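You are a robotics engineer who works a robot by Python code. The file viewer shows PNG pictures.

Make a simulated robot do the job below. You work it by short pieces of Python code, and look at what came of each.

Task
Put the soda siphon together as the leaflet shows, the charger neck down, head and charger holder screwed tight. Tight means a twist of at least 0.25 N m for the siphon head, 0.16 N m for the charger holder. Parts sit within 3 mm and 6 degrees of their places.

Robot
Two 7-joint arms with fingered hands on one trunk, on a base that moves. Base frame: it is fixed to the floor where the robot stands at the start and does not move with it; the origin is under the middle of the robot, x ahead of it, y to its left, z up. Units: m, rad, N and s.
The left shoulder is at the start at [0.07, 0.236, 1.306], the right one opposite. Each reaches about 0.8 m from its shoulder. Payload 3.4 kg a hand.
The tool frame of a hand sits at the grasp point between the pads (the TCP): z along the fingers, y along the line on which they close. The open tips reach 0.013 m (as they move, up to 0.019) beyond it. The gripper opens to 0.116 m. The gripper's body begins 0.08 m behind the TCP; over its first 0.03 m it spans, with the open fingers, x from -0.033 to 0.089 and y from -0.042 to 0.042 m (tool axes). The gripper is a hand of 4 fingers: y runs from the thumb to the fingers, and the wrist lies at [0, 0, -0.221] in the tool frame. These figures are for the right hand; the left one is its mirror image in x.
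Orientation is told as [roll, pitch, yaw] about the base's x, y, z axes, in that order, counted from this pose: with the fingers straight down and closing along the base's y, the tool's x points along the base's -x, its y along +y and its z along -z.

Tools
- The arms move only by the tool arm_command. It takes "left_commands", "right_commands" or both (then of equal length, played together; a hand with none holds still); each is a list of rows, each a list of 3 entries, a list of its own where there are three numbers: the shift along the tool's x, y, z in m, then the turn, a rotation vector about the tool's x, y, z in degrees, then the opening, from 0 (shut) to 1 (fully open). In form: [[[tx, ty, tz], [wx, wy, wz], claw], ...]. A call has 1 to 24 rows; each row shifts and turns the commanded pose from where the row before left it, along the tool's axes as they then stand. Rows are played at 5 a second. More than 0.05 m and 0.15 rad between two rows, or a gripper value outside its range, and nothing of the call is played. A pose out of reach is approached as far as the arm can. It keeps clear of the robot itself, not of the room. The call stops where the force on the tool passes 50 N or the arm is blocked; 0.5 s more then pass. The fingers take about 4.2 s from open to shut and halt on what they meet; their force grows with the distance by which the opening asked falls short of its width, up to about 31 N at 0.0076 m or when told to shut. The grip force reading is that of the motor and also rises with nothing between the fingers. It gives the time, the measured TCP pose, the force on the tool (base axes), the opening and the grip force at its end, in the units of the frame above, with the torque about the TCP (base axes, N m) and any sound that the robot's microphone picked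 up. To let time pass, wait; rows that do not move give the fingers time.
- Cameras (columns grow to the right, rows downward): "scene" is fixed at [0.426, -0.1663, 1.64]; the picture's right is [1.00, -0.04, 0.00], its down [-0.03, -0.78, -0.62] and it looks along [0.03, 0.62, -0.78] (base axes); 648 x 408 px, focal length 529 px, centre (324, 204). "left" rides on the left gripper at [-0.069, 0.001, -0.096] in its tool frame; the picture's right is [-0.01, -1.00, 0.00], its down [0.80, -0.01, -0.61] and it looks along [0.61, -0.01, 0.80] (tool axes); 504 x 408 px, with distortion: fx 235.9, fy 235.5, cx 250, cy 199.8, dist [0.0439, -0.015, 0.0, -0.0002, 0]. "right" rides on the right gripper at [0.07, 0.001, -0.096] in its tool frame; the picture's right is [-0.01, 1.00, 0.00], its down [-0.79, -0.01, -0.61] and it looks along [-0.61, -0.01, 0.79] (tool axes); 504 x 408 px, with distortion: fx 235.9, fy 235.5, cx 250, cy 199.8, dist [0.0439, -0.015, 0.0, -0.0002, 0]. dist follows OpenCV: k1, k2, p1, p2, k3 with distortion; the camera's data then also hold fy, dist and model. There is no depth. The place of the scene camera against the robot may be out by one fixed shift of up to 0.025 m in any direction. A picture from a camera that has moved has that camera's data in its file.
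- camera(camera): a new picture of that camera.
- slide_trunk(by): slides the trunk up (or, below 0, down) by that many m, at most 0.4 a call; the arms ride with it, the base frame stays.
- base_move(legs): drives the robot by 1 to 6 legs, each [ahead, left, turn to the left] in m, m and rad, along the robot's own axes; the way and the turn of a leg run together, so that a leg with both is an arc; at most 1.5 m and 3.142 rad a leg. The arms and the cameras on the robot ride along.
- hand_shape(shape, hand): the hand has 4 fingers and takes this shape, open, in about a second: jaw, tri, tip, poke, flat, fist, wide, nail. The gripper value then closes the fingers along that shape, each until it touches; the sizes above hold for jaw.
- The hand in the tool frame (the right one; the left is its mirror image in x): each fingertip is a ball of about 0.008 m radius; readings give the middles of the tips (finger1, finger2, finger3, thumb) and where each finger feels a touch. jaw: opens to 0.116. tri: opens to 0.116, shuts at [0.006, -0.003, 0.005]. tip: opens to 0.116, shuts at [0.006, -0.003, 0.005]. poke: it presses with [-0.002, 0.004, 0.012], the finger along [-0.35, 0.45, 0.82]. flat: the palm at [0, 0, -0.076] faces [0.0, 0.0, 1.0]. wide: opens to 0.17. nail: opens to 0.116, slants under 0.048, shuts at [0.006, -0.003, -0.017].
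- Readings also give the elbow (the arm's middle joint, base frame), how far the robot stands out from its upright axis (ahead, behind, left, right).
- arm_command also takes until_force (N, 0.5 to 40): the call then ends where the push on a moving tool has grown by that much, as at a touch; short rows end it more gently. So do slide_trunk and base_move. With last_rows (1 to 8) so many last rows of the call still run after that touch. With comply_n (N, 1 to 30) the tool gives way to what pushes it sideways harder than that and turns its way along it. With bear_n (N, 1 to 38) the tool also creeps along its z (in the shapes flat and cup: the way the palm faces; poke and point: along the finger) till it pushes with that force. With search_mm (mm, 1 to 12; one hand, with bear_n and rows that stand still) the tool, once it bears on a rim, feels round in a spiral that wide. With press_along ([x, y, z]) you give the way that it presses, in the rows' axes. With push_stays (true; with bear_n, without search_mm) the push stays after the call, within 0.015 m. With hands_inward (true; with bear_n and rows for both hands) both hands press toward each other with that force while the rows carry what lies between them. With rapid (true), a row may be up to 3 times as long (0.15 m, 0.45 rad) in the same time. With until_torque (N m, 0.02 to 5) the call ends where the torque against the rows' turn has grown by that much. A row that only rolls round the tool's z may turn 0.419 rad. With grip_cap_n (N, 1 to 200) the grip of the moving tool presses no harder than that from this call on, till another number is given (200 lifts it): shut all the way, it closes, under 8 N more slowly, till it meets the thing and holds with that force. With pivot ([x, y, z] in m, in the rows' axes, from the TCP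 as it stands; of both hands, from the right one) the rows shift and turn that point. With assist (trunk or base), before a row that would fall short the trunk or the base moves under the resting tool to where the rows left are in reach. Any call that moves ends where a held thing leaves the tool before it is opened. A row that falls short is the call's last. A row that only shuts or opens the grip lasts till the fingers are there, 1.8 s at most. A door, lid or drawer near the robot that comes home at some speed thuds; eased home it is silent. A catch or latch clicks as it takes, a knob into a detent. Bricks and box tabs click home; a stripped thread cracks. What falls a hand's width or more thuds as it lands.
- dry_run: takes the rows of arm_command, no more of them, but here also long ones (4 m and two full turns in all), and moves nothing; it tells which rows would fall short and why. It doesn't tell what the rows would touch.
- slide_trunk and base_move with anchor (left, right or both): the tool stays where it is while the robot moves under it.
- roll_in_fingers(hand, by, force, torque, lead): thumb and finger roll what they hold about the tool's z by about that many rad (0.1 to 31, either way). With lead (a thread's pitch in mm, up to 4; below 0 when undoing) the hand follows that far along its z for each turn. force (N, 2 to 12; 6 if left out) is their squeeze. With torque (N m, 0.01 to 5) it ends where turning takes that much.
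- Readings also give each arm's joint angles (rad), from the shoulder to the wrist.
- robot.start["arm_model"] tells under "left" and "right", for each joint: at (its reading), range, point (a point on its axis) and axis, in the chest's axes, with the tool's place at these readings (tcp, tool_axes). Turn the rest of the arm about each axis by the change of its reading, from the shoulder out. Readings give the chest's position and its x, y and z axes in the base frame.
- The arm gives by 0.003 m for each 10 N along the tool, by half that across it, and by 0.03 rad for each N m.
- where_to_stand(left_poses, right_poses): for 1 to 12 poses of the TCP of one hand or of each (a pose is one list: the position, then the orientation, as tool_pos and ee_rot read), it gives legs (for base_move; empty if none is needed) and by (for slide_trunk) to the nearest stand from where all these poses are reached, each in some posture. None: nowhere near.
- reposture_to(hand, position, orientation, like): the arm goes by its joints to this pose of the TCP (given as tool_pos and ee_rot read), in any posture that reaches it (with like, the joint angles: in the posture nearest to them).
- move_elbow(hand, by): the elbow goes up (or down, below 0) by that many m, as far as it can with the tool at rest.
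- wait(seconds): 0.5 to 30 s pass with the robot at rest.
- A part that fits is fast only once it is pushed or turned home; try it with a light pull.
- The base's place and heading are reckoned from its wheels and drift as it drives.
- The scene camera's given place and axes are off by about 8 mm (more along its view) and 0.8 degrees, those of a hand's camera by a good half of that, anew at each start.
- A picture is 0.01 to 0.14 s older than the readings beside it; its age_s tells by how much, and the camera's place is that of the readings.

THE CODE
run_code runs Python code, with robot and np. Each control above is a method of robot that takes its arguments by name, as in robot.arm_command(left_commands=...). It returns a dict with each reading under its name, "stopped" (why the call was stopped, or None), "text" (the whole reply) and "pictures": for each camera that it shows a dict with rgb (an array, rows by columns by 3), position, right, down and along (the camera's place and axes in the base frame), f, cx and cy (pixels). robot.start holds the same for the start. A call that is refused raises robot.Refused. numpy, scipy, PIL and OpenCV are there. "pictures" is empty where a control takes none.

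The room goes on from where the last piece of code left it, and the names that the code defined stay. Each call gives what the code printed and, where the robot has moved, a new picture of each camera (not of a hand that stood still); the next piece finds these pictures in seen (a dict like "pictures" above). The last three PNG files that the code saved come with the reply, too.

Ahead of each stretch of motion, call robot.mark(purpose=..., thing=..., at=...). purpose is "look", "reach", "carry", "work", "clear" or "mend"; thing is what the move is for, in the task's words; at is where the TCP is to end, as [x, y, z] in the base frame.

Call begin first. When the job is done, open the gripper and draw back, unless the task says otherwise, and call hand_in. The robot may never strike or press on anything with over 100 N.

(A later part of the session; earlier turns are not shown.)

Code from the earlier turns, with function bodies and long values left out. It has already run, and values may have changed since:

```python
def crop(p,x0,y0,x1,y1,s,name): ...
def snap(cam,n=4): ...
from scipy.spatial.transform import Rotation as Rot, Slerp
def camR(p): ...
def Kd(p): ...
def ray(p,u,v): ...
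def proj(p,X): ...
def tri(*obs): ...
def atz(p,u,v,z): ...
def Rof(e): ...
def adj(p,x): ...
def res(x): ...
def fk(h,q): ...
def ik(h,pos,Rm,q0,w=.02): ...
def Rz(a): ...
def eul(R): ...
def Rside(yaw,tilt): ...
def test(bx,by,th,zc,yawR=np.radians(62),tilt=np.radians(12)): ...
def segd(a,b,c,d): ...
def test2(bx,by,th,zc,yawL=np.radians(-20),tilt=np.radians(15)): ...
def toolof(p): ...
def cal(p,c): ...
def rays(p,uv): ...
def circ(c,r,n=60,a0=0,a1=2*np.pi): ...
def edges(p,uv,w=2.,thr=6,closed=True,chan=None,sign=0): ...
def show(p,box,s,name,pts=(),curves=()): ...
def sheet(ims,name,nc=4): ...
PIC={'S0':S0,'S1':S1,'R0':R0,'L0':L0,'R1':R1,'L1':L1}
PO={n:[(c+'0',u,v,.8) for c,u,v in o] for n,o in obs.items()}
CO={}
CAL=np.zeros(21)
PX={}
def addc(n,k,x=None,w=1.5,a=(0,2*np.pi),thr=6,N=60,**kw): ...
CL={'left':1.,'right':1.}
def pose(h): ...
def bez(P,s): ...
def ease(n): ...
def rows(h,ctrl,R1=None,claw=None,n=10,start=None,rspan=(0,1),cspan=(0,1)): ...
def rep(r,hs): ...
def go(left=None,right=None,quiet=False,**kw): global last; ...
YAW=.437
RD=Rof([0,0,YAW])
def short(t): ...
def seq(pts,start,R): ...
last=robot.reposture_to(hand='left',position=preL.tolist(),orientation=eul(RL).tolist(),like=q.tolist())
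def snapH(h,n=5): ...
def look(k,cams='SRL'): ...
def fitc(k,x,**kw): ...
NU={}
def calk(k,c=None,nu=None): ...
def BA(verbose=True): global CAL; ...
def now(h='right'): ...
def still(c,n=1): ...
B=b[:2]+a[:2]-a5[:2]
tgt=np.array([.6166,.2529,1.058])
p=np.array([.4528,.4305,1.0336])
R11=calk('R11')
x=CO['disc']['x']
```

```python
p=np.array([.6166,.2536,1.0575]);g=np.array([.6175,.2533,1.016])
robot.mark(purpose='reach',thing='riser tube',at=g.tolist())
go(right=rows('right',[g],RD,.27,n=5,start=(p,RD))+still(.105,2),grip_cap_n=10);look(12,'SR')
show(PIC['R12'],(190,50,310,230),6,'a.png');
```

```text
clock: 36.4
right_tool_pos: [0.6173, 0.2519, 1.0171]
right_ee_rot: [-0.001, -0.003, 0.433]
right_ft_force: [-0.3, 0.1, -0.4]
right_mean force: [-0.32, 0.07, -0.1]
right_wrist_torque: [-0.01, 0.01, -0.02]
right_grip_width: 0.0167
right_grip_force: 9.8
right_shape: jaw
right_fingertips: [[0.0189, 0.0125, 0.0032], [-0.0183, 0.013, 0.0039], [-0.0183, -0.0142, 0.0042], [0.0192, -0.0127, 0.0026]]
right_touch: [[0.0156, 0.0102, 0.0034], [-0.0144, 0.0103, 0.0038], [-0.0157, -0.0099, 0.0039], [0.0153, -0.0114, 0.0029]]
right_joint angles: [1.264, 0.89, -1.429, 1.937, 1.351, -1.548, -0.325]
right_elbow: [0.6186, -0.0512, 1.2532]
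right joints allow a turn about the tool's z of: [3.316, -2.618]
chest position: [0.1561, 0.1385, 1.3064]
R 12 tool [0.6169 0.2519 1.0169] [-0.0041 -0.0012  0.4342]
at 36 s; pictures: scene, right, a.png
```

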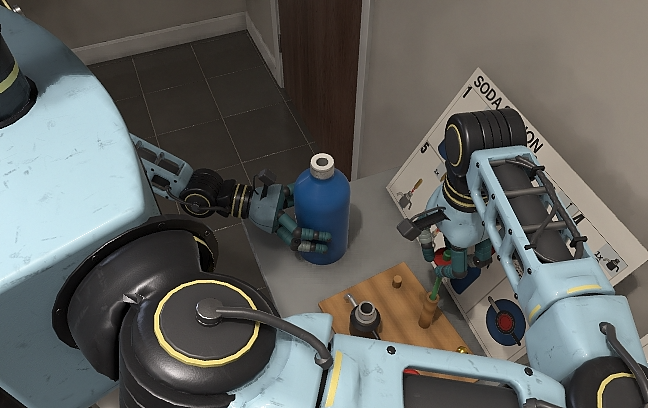

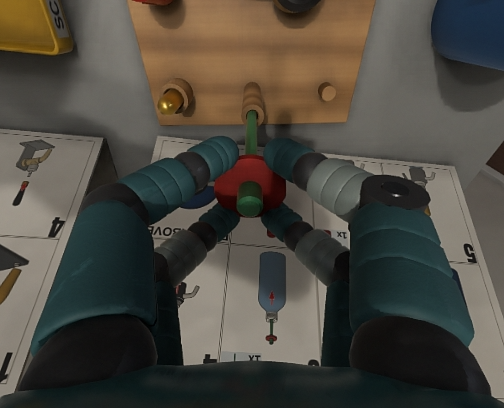

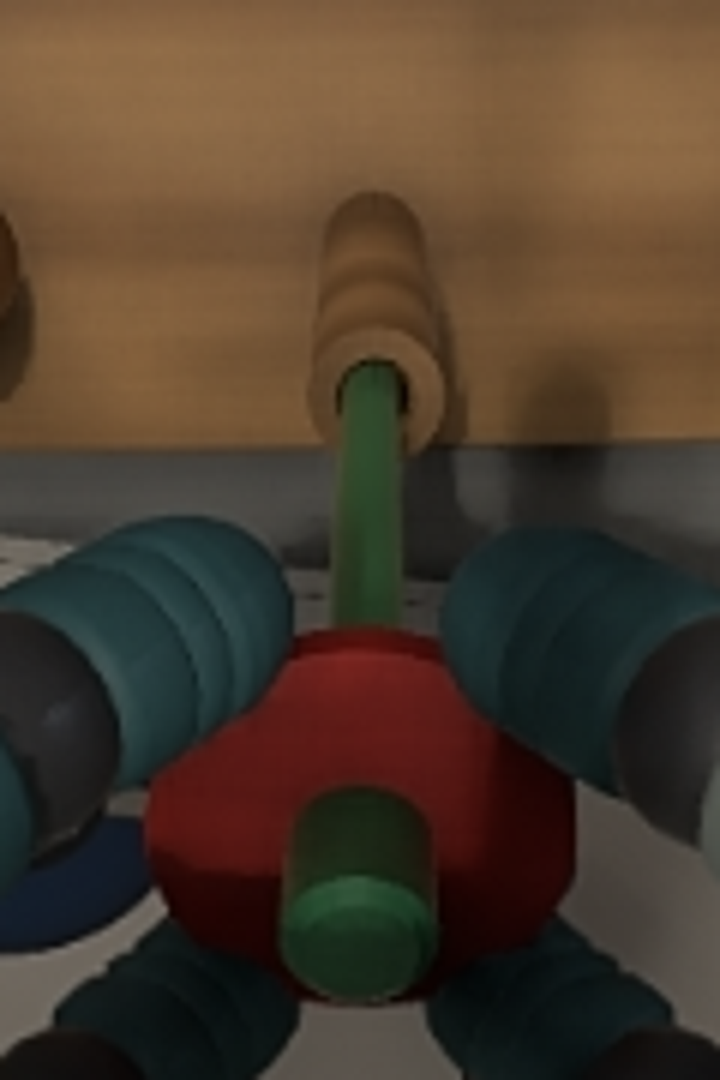

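```python
def rowsP(h,p0,Rs,segs,R1=None,claw=None,n=10,rspan=(0,1),cspan=(0,1)):
    Q=[np.array(p0,float)]
    for sg in segs:
        a=Q[-1];Q+=[bez([a]+list(sg),s) for s in np.linspace(0,1,150)[1:]]
    Q=np.array(Q);L=np.r_[0,np.cumsum(np.linalg.norm(np.diff(Q,axis=0),axis=1)+1e-9)]
    R1=Rs if R1 is None else R1; c0=CL[h]; c1=c0 if claw is None else claw
    w=Rot.from_matrix(Rs.T@R1).as_rotvec() if np.ndim(R1)==2 else np.array(R1,float);out=[];p,R=Q[0],Rs
    for e in ease(n):
        q=np.array([np.interp(e*L[-1],L,Q[:,k]) for k in range(3)]);Rn=Rs@Rot.from_rotvec(w*np.clip((e-rspan[0])/(rspan[1]-rspan[0]),0,1)).as_matrix()
        out.append([(R.T@(q-p)).tolist(),np.degrees(Rot.from_matrix(R.T@Rn).as_rotvec()).tolist(),float(np.clip(c0+(c1-c0)*np.clip((e-cspan[0])/(cspan[1]-cspan[0]),0,1),0,1))]);p,R=q,Rn
    return out
B=np.array([.4533,.4305]);tgt=np.array([*B,1.252])
rr=rowsP('right',g,RD,[[g+[0,0,.105]],[g+[0,0,.22],[.52,.36,1.265],tgt]],n=22)
t=short(robot.dry_run(right_commands=rr)['text']);print(t)
if t==['every row is in reach']:
    robot.mark(purpose='carry',thing='riser tube',at=tgt.tolist())
    go(right=rr);look(13,'SR')
    sheet([show(PIC['R13'],(200,50,300,150),9,None),show(PIC['S13'],(285,110,360,185),12,None)],'a.png')
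    print(last['left_ft_force'],last['left_tool_pos'])
```

```text
['every row is in reach']
clock: 41.3
right_tool_pos: [0.4523, 0.4311, 1.2513]
right_ee_rot: [-0.006, -0.001, 0.432]
right_ft_force: [0.4, -0.5, 0.0]
right_wrist_torque: [-0.04, -0.01, -0.04]
right_grip_width: 0.0165
right_grip_force: 10.0
right_shape: jaw
right_fingertips: [[0.0189, 0.0125, 0.0032], [-0.0183, 0.013, 0.0039], [-0.0183, -0.0142, 0.0042], [0.0187, -0.0143, 0.0034]]
right_touch: [[0.0149, 0.01, 0.0023], [-0.0138, 0.0095, 0.0035], [-0.015, -0.0104, 0.0041], [0.0149, -0.0108, 0.0031]]
right_joint angles: [1.929, 0.073, -1.456, 1.395, 1.901, -1.768, 0.012]
right_elbow: [0.5513, 0.1496, 1.4074]
right joints allow a turn about the tool's z of: [3.491, -2.967]
chest position: [0.156, 0.1411, 1.3067]
R 13 tool [0.4535 0.4314 1.2518] [-0.0043 -0.0016  0.4337]
[0.1, 0.0, -2.4] [0.4588, 0.4272, 0.8821]
at 41 s; pictures: scene, right, a.png
```

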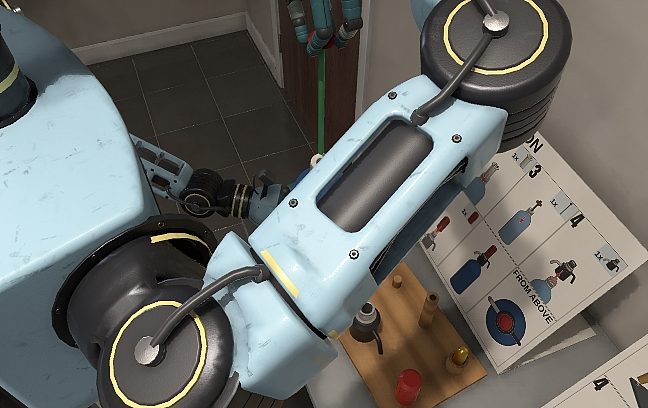

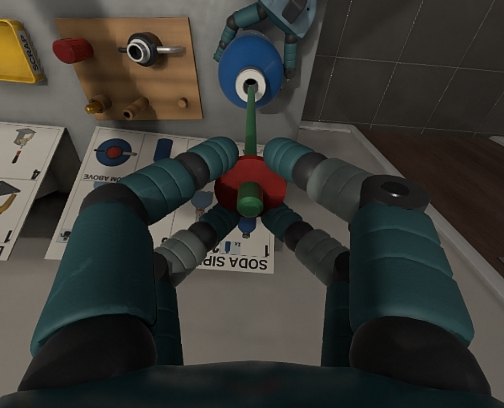

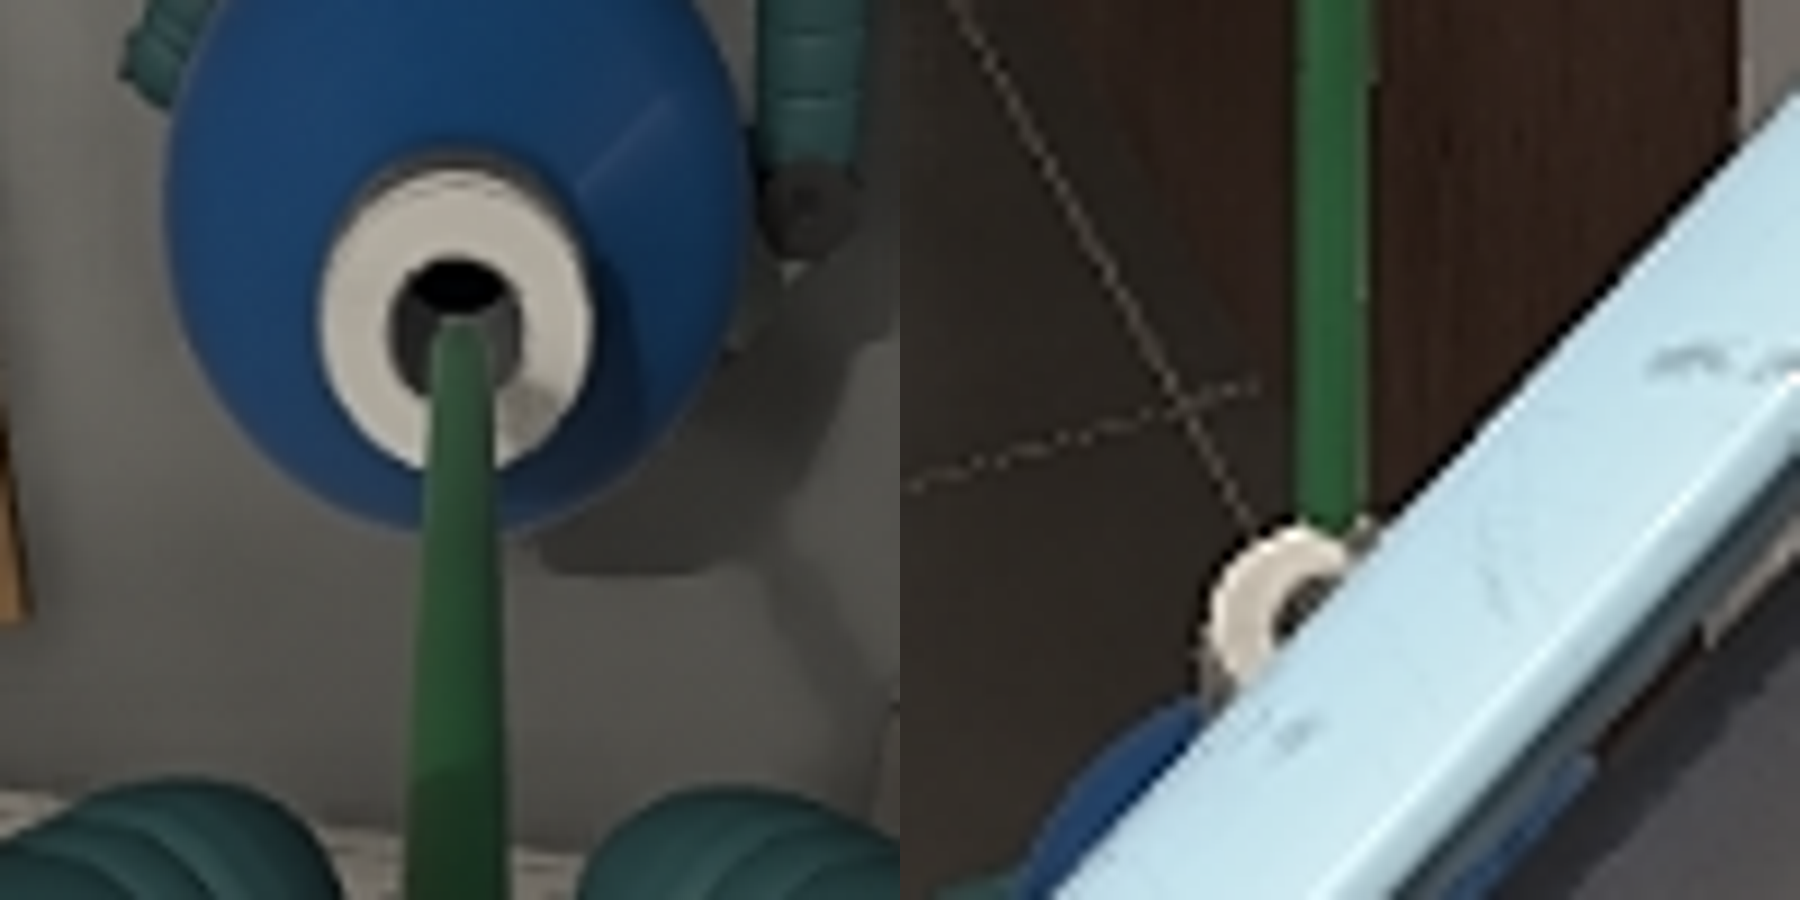

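```python
robot.mark(purpose='carry',thing='riser tube',at=[*B,1.034])
p=tgt;go(right=rowsP('right',p,RD,[[p+[0,-.0005,-.209]]],n=16));look(14,'SR')
sheet([show(PIC['R14'],(195,110,305,230),7.5,None),show(PIC['S14'],(285,110,360,185),12,None)],'a.png')
```

```text
clock: 44.9
right_tool_pos: [0.4524, 0.4309, 1.0434]
right_ee_rot: [-0.006, -0.001, 0.432]
right_ft_force: [0.1, -0.8, -0.1]
right_wrist_torque: [-0.03, -0.02, 0.01]
right_grip_width: 0.0165
right_grip_force: 10.1
right_shape: jaw
right_fingertips: [[0.0189, 0.0125, 0.0032], [-0.0183, 0.013, 0.0039], [-0.0183, -0.0142, 0.0042], [0.0187, -0.0143, 0.0034]]
right_touch: [[0.0145, 0.0096, 0.0029], [-0.0138, 0.0101, 0.0049], [-0.0147, -0.0101, 0.0042], [0.0132, -0.011, 0.0038]]
right_joint angles: [1.628, 0.106, -1.754, 1.564, 1.627, -1.398, 0.087]
right_elbow: [0.5712, 0.1544, 1.3224]
right joints allow a turn about the tool's z of: [2.967, -2.967]
chest position: [0.1561, 0.1411, 1.307]
R 14 tool [0.4535 0.4299 1.0442] [-0.0056 -0.0013  0.4324]
at 45 s; pictures: scene, right, a.png
```

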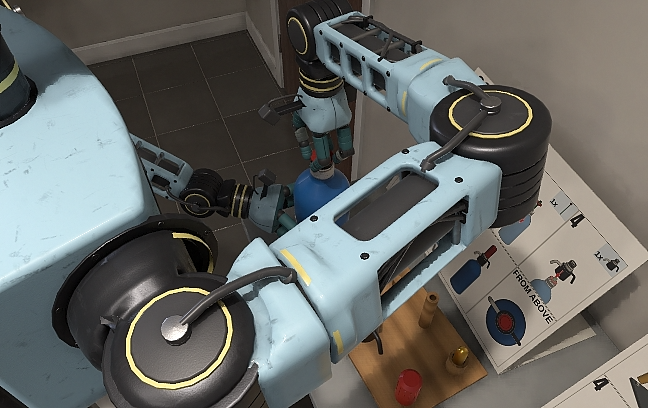

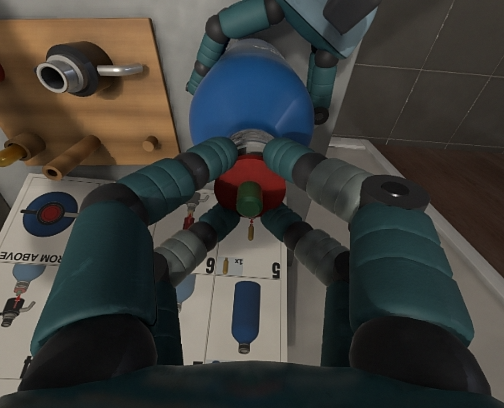

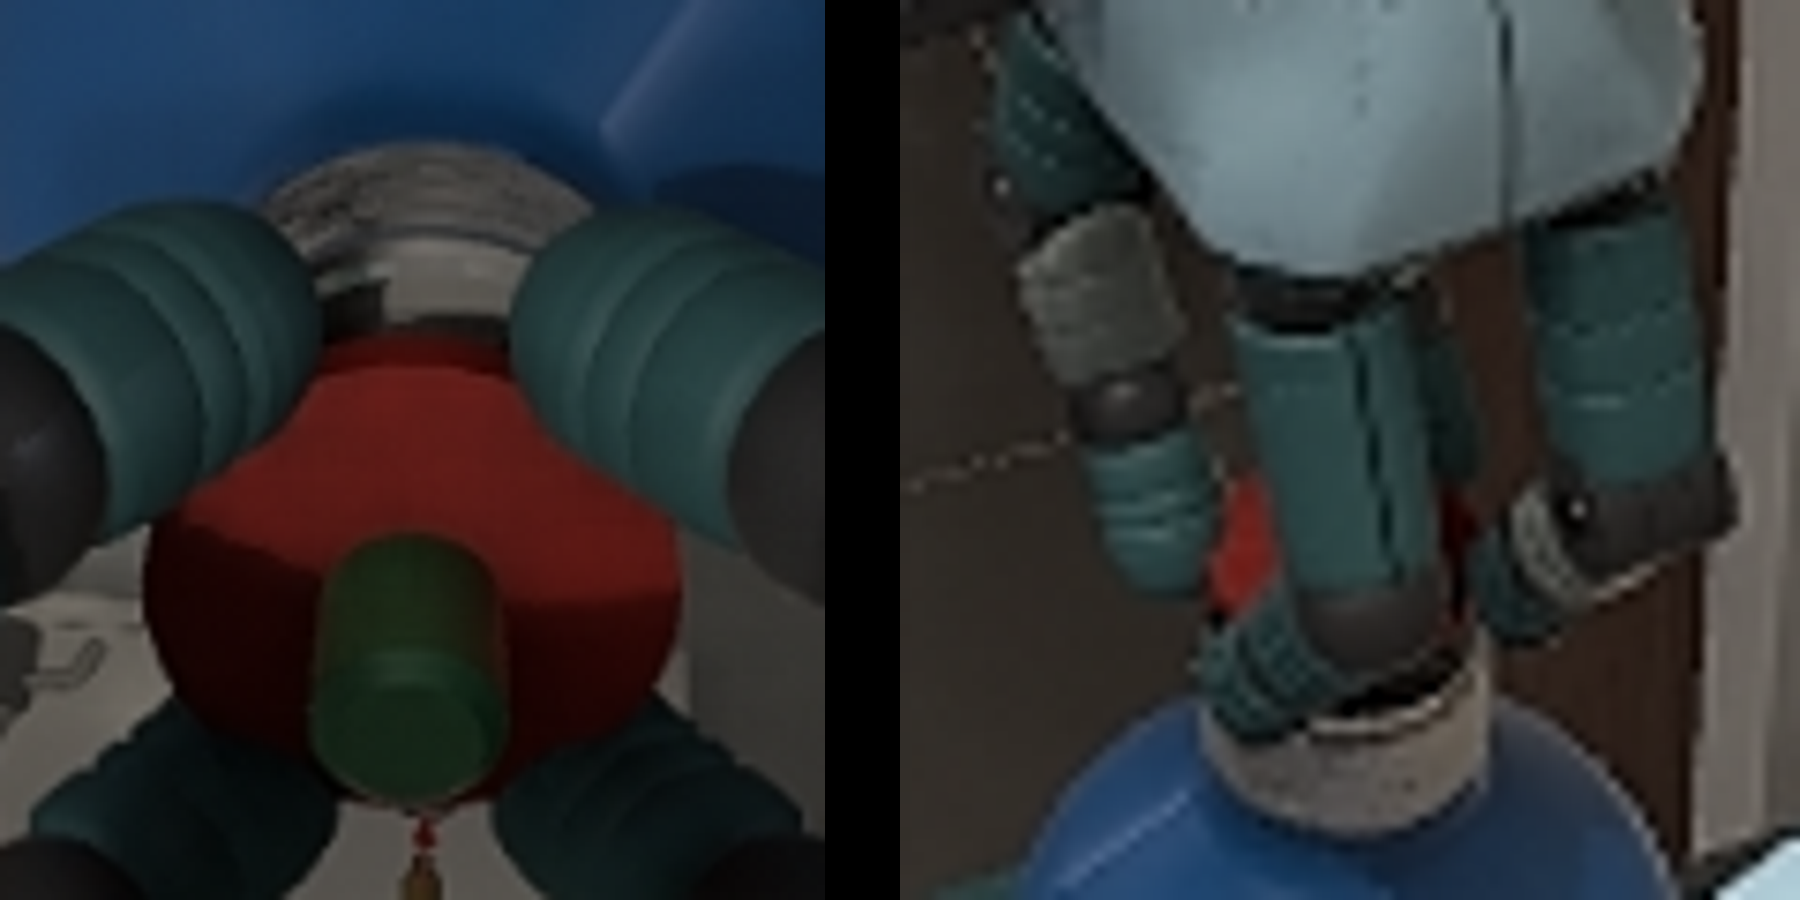

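```python
c=.105
go(right=[[[-.0004,.0012,.004],[0,0,0],c],[[0,0,.003],[0,0,0],c]]+[[[0,0,.0015],[0,0,0],c]]*5,until_force=3);look(15,'SR')
sheet([show(PIC['R15'],(195,110,305,230),7.5,None),show(PIC['S15'],(285,110,360,185),12,None)],'a.png')
```

```text
clock: 46.7
right_tool_pos: [0.4529, 0.4318, 1.0353]
right_ee_rot: [-0.006, -0.001, 0.432]
right_ft_force: [-0.5, -0.7, 0.4]
right_wrist_torque: [-0.02, 0.03, -0.01]
right_grip_width: 0.0168
right_grip_force: 9.7
right_shape: jaw
right_fingertips: [[0.0189, 0.0125, 0.0032], [-0.0185, 0.0118, 0.0029], [-0.0183, -0.0142, 0.0042], [0.0187, -0.0143, 0.0034]]
right_touch: [[0.0152, 0.01, 0.0045], [-0.014, 0.0099, 0.0037], [-0.0154, -0.0101, 0.0035], [0.0147, -0.0119, 0.0047]]
right_joint angles: [1.609, 0.099, -1.763, 1.546, 1.611, -1.386, 0.08]
right_elbow: [0.5724, 0.1572, 1.3104]
right joints allow a turn about the tool's z of: [2.967, -2.967]
chest position: [0.156, 0.141, 1.3069]
stopped in row 6 (right hand): the force on the tool changed by as much as was asked; the commanded pose now lies on the row's line, as far along as the tool got
R 15 tool [0.4535 0.4319 1.0344] [-0.0054 -0.0013  0.4326]
at 47 s; pictures: scene, right, a.png
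```

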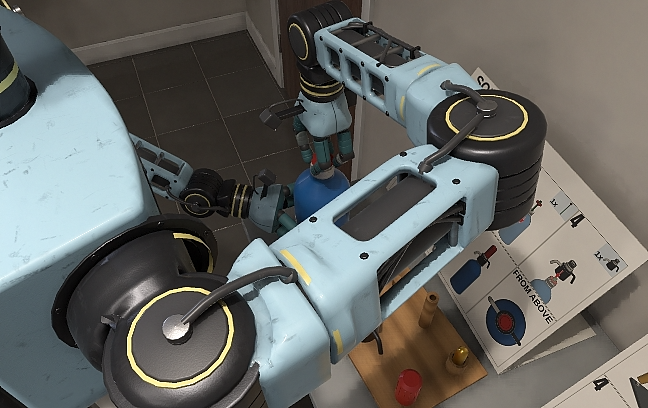

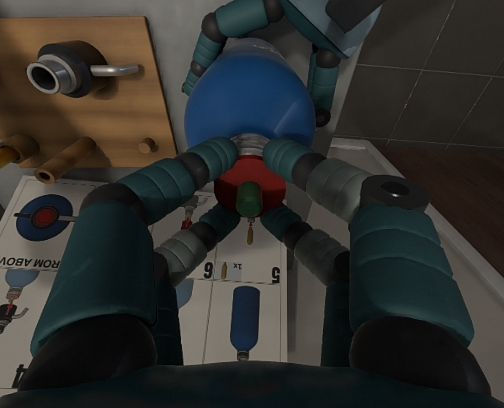

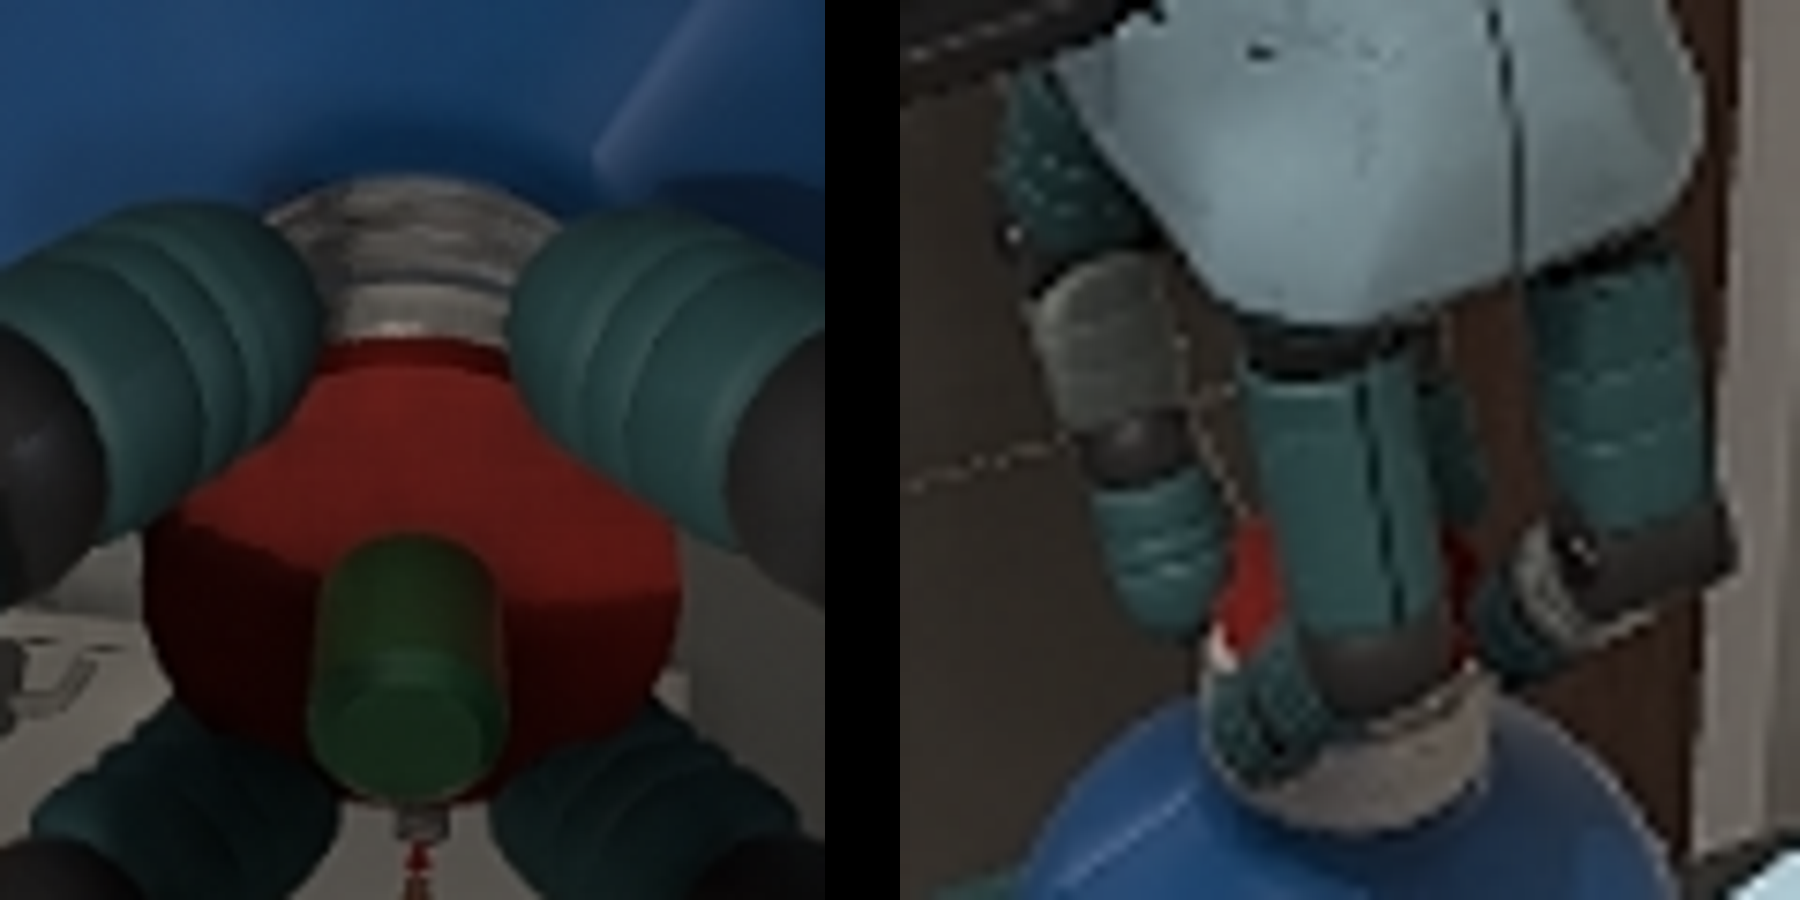

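```python
H=CO['hd_in']['x'].copy();print(H)
prof=[(.809,.0235),(.851,.0235),(.858,.019),(.858,.016),(.866,.016),(H[2],.0122)]
ims=[]
for k,box,sc in [('L2',(330,75,430,175),8),('R15',(20,20,150,120),7),('R0',(330,105,420,170),9),('L5',(400,90,504,200),7)]:
    p=calk(k);ims.append(show(p,box,sc,None,curves=[proj(p,circ([*H[:2],z],r_)) for z,r_ in prof]))
sheet(ims,'a.png',2)
print('spout root',tri((calk('L2'),260+680/6,775/6),(calk('R1'),920/6,195/6)))
print('spout tip',tri((calk('L2'),260+522/6,918/6),(calk('R1'),1105/6,230/6)))
```

```text
[0.5153 0.2481 0.8843 0.0099]
spout root (array([0.5048, 0.2695, 0.8436]), [0.0009, 0.0009])
spout tip (array([0.4896, 0.3033, 0.8229]), [0.0001, 0.0001])
at 47 s; pictures: a.png
```

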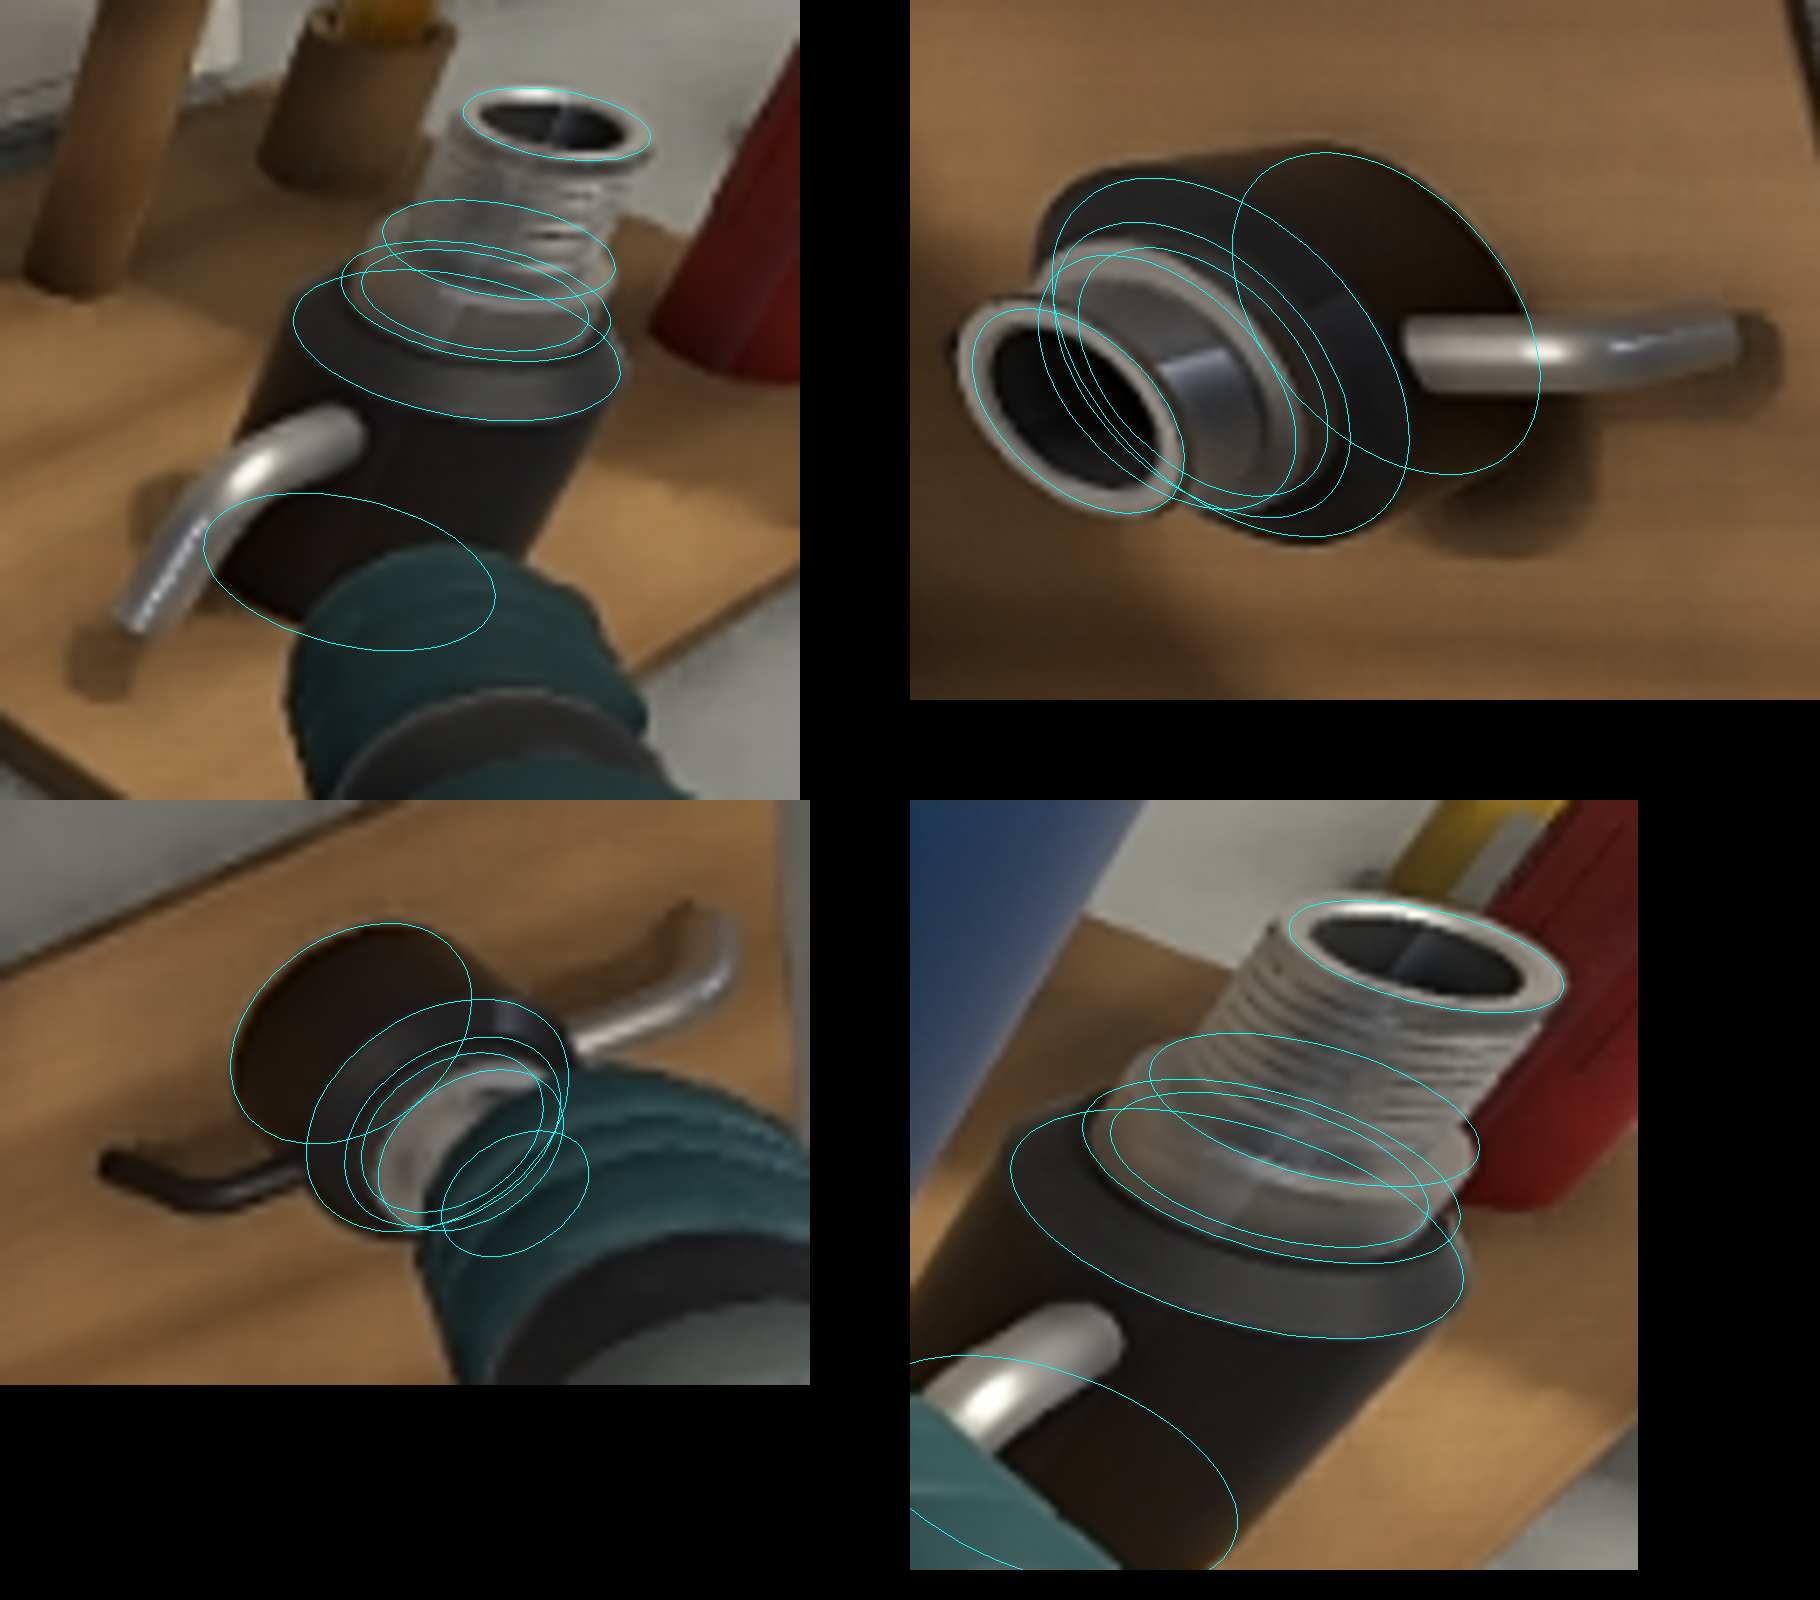

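```python
robot.mark(purpose='clear',thing='riser tube',at=[*B,1.07])
go(right=still(.42,1),quiet=True)
RH=Rof([0,0,2.0]);tgt=np.array([.5153,.2481,.915]);p=np.array([.4532,.4318,1.0348])
rr=rowsP('right',p,Rof([-.0055,-.001,.432]),[[p+[0,0,.022]],[p+[0,0,.09],[.5153,.2481,1.11],tgt]],RH,.48,n=20,rspan=(.08,.92),cspan=(0,.5))
t=short(robot.dry_run(right_commands=rr)['text']);print(t)
robot.mark(purpose='reach',thing='siphon head',at=tgt.tolist())
go(right=rr);look(16,'SR')
sheet([show(PIC['R16'],(185,60,315,240),5,None),show(PIC['S16'],(295,135,350,190),16,None)],'a.png')
```

```text
['every row is in reach']
clock: 52.5
right_tool_pos: [0.5159, 0.2478, 0.9142]
right_ee_rot: [-0.002, 0.004, 2.002]
right_ft_force: [-0.2, 0.9, -0.4]
right_wrist_torque: [-0.01, -0.02, -0.02]
right_grip_width: 0.0554
right_grip_force: 0.0
right_shape: jaw
right_fingertips: [[0.0195, 0.036, 0.0049], [-0.0196, 0.0351, 0.0046], [-0.0185, -0.0346, 0.0032], [0.0195, -0.0352, 0.0046]]
right_joint angles: [1.447, 0.716, -2.016, 2.065, 1.208, -1.166, -1.484]
right_elbow: [0.6226, -0.0074, 1.2633]
right joints allow a turn about the tool's z of: [4.712, -1.571]
chest position: [0.1573, 0.139, 1.3054]
R 16 tool [0.5173 0.2483 0.9159] [-0.0048  0.0028  2.005 ]
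at 53 s; pictures: scene, right, a.png
```

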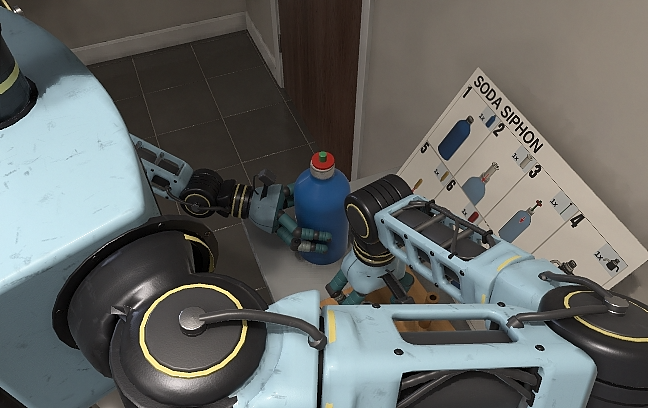

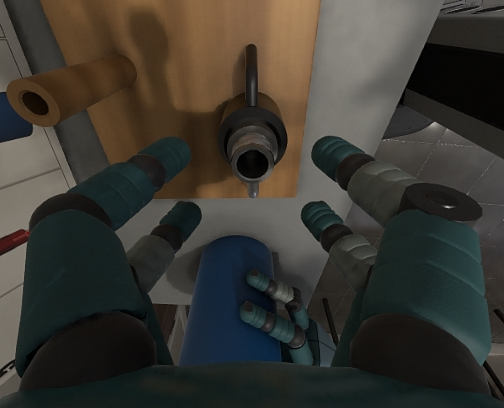

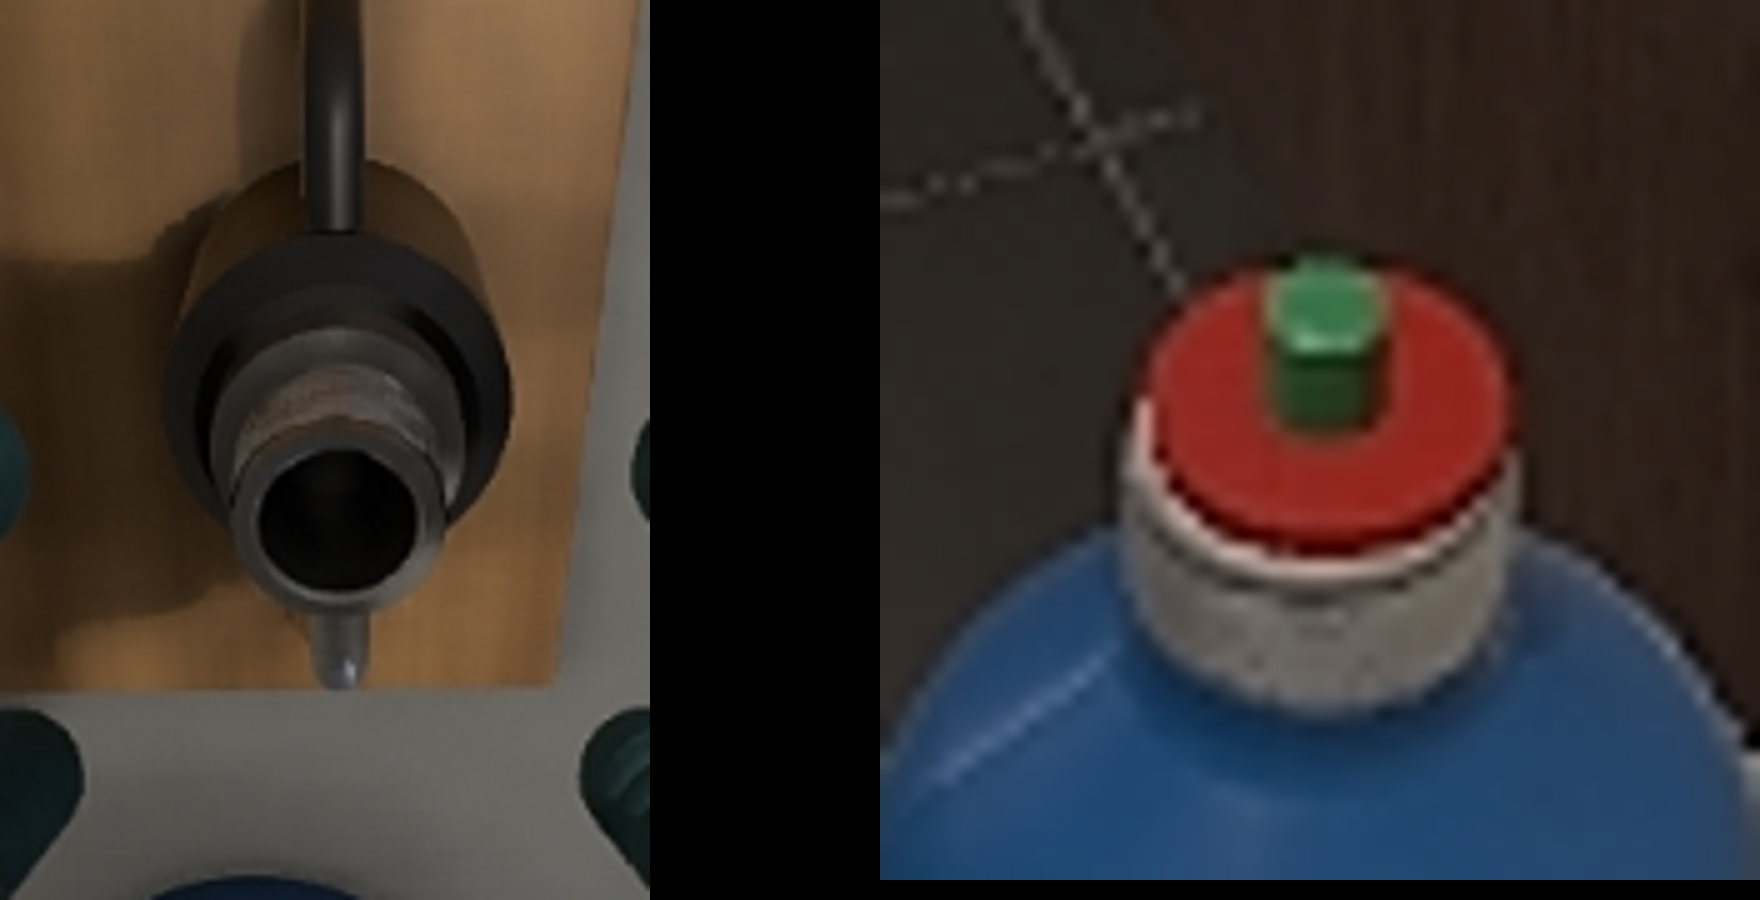

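```python
ims=[addc('hd_in','R16',w=3),addc('hd_in','R15',w=2)]
PO['c1'].append(('R16',185+553/5,60+686/5,.7))
BA(False)
H=CO['hd_in']['x'].copy();R16=PIC['R16'];print(H,NU['R16'])
def intool(k,X):
    p=PIC[k];a=cal(p,CAL);b=calk(k);Xc=camR(b).T@(np.array(X)-b['position']);return p['tR'].T@(camR(a)@Xc+a['position']-p['tp'])
print('head top in tool',intool('R16',H[:3]),'grip level',intool('R16',[*H[:2],.842]))
a,i2=fitc('S11',[.453,.430,1.028,.018]);a,i3=fitc('R13',[.453,.430,1.028,.018]);a,i4=fitc('S16',[.454,.431,1.031,.018])
sheet(ims+[i2,i3,i4],'a.png',5)
```

```text
hd_in R16 [0.5158 0.2501 0.8843 0.0097] 58 0.22
hd_in R15 [0.5151 0.2476 0.8843 0.0098] 60 0.11
cost 26.157527806847725 
 [[ 0.0004  0.0264 -0.0072  0.0063 -0.0044 -0.0062]
 [-0.0015 -0.0015  0.0008  0.0021 -0.0008 -0.0063]
 [-0.0046 -0.0013 -0.0017  0.0006  0.0031  0.004 ]] [ 0.0015 -0.001  -0.0034] 
sd right [0.0006 0.0005 0.0007 0.0024 0.0026 0.0027]
[0.5152 0.249  0.8845 0.0097] [-0.0004 -0.0006 -0.0002 -0.0005  0.0001  0.0001]
head top in tool [-0.0021  0.0011  0.0311] grip level [-0.0022  0.0013  0.0736]
_ S11 [0.4536 0.4315 1.028  0.0182] 58 0.17
_ R13 [0.4539 0.4306 1.028  0.0186] 55 0.18
_ S16 [0.4546 0.4307 1.031  0.0192] 47 0.41
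at 53 s; pictures: a.png
```

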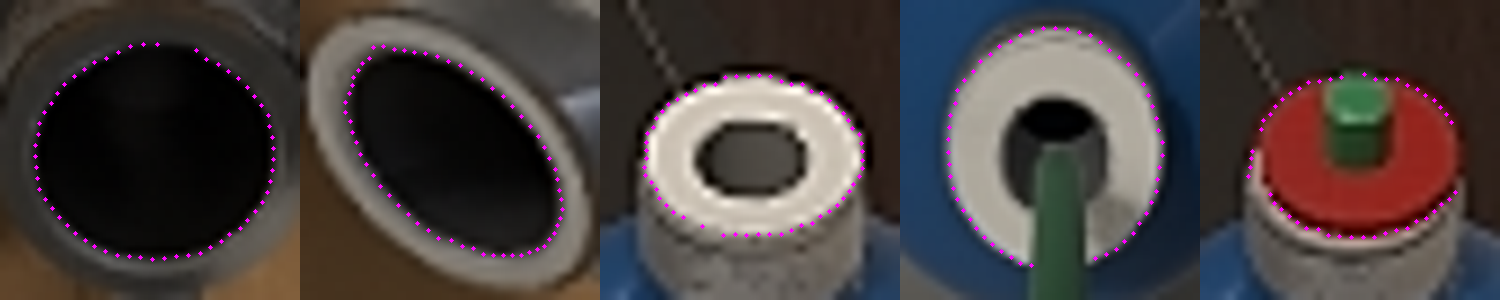

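```python
Rn=Rof([-.0034,.0034,2.003]);p=np.array([.5168,.2478,.9155]);g=p+Rn@[-.0018,.0012,.0736]
robot.mark(purpose='reach',thing='siphon head',at=g.tolist())
go(right=rows('right',[g],RH,.44,n=7,start=(p,Rn))+still(.15,2),grip_cap_n=16);look(17,'SR')
show(PIC['R17'],(150,50,350,290),4.5,'a.png');
```

```text
clock: 55.7
right_tool_pos: [0.5129, 0.2484, 0.8407]
right_ee_rot: [0.001, -0.007, 2.001]
right_ft_force: [0.7, -0.9, 0.7]
right_mean force: [0.05, 0.14, 0.07]
right_wrist_torque: [-0.02, 0.03, -0.04]
right_grip_width: 0.0323
right_grip_force: 16.2
right_shape: jaw
right_fingertips: [[0.0188, 0.0215, 0.0035], [-0.0196, 0.0238, 0.0042], [-0.0192, -0.0225, 0.0041], [0.019, -0.0216, 0.0035]]
right_touch: [[0.0151, 0.0179, 0.0037], [-0.0147, 0.0196, 0.0041], [-0.0154, -0.0196, 0.0043], [0.0158, -0.0184, 0.0032]]
right_joint angles: [1.286, 0.634, -2.065, 1.878, 1.093, -1.035, -1.494]
right_elbow: [0.6133, 0.0134, 1.2261]
right joints allow a turn about the tool's z of: [5.76, -1.745]
chest position: [0.1573, 0.139, 1.3054]
R 17 tool [0.5159 0.2488 0.8403] [ 0.0009 -0.0046  2.0031]
at 56 s; pictures: scene, right, a.png
```

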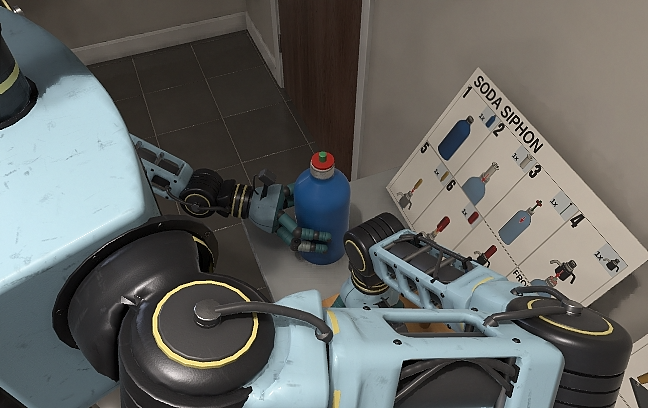

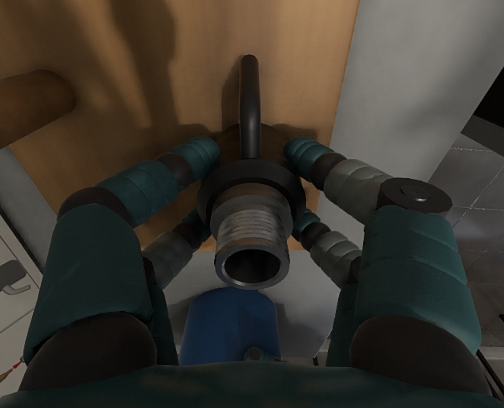

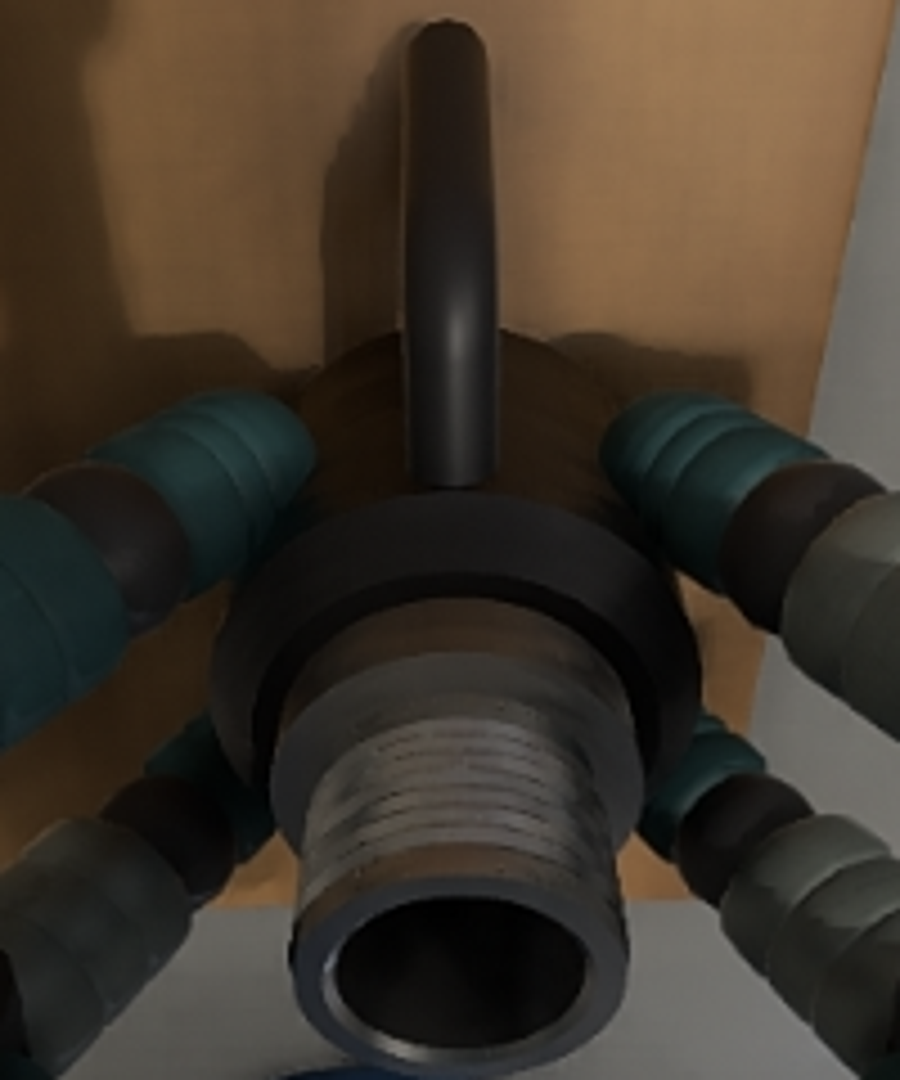

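```python
B=np.array([.4534,.4308]);tgt=np.array([*B,1.088]);RS=Rof([0,0,3.3]);p=np.array([.5148,.2486,.8408])
rr=rowsP('right',p,Rof([0,-.002,2.002]),[[p+[0,0,.05]],[p+[0,0,.24],[.49,.33,1.125],[*B,1.12],tgt]],RS,n=22,rspan=(.15,.9))
t=short(robot.dry_run(right_commands=rr)['text']);print(t)
if t==['every row is in reach']:
    robot.mark(purpose='carry',thing='siphon head',at=tgt.tolist())
    go(right=rr+still(.15,2));look(18,'SR')
    sheet([show(PIC['R18'],(190,60,310,190),7,None),show(PIC['S18'],(285,110,360,185),12,None)],'a.png')
    print(last['left_mean force'])
```

```text
['every row is in reach']
clock: 60.6
right_tool_pos: [0.4539, 0.432, 1.0874]
right_ee_rot: [-0.004, -0.003, -2.992]
right_ft_force: [-0.1, 0.0, -2.0]
right_mean force: [0.04, 0.06, -1.4]
right_wrist_torque: [-0.03, -0.01, -0.03]
right_grip_width: 0.0325
right_grip_force: 16.0
right_shape: jaw
right_fingertips: [[0.0188, 0.0215, 0.0035], [-0.0196, 0.0238, 0.0042], [-0.0192, -0.0225, 0.0041], [0.019, -0.0216, 0.0035]]
right_touch: [[0.0148, 0.0177, 0.0042], [-0.0147, 0.0192, 0.0033], [-0.0153, -0.0187, 0.0039], [0.0153, -0.0176, 0.0034]]
right_joint angles: [1.714, 0.119, -1.709, 1.567, 1.716, -1.445, -2.787]
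right_elbow: [0.5752, 0.1501, 1.342]
right joints allow a turn about the tool's z of: [6.109, -0.175]
chest position: [0.1568, 0.1402, 1.3068]
R 18 tool [0.4528 0.4338 1.0883] [-0.0037 -0.0034 -2.9926]
[-0.22, -0.99, -1.68]
at 61 s; pictures: scene, right, a.png
```

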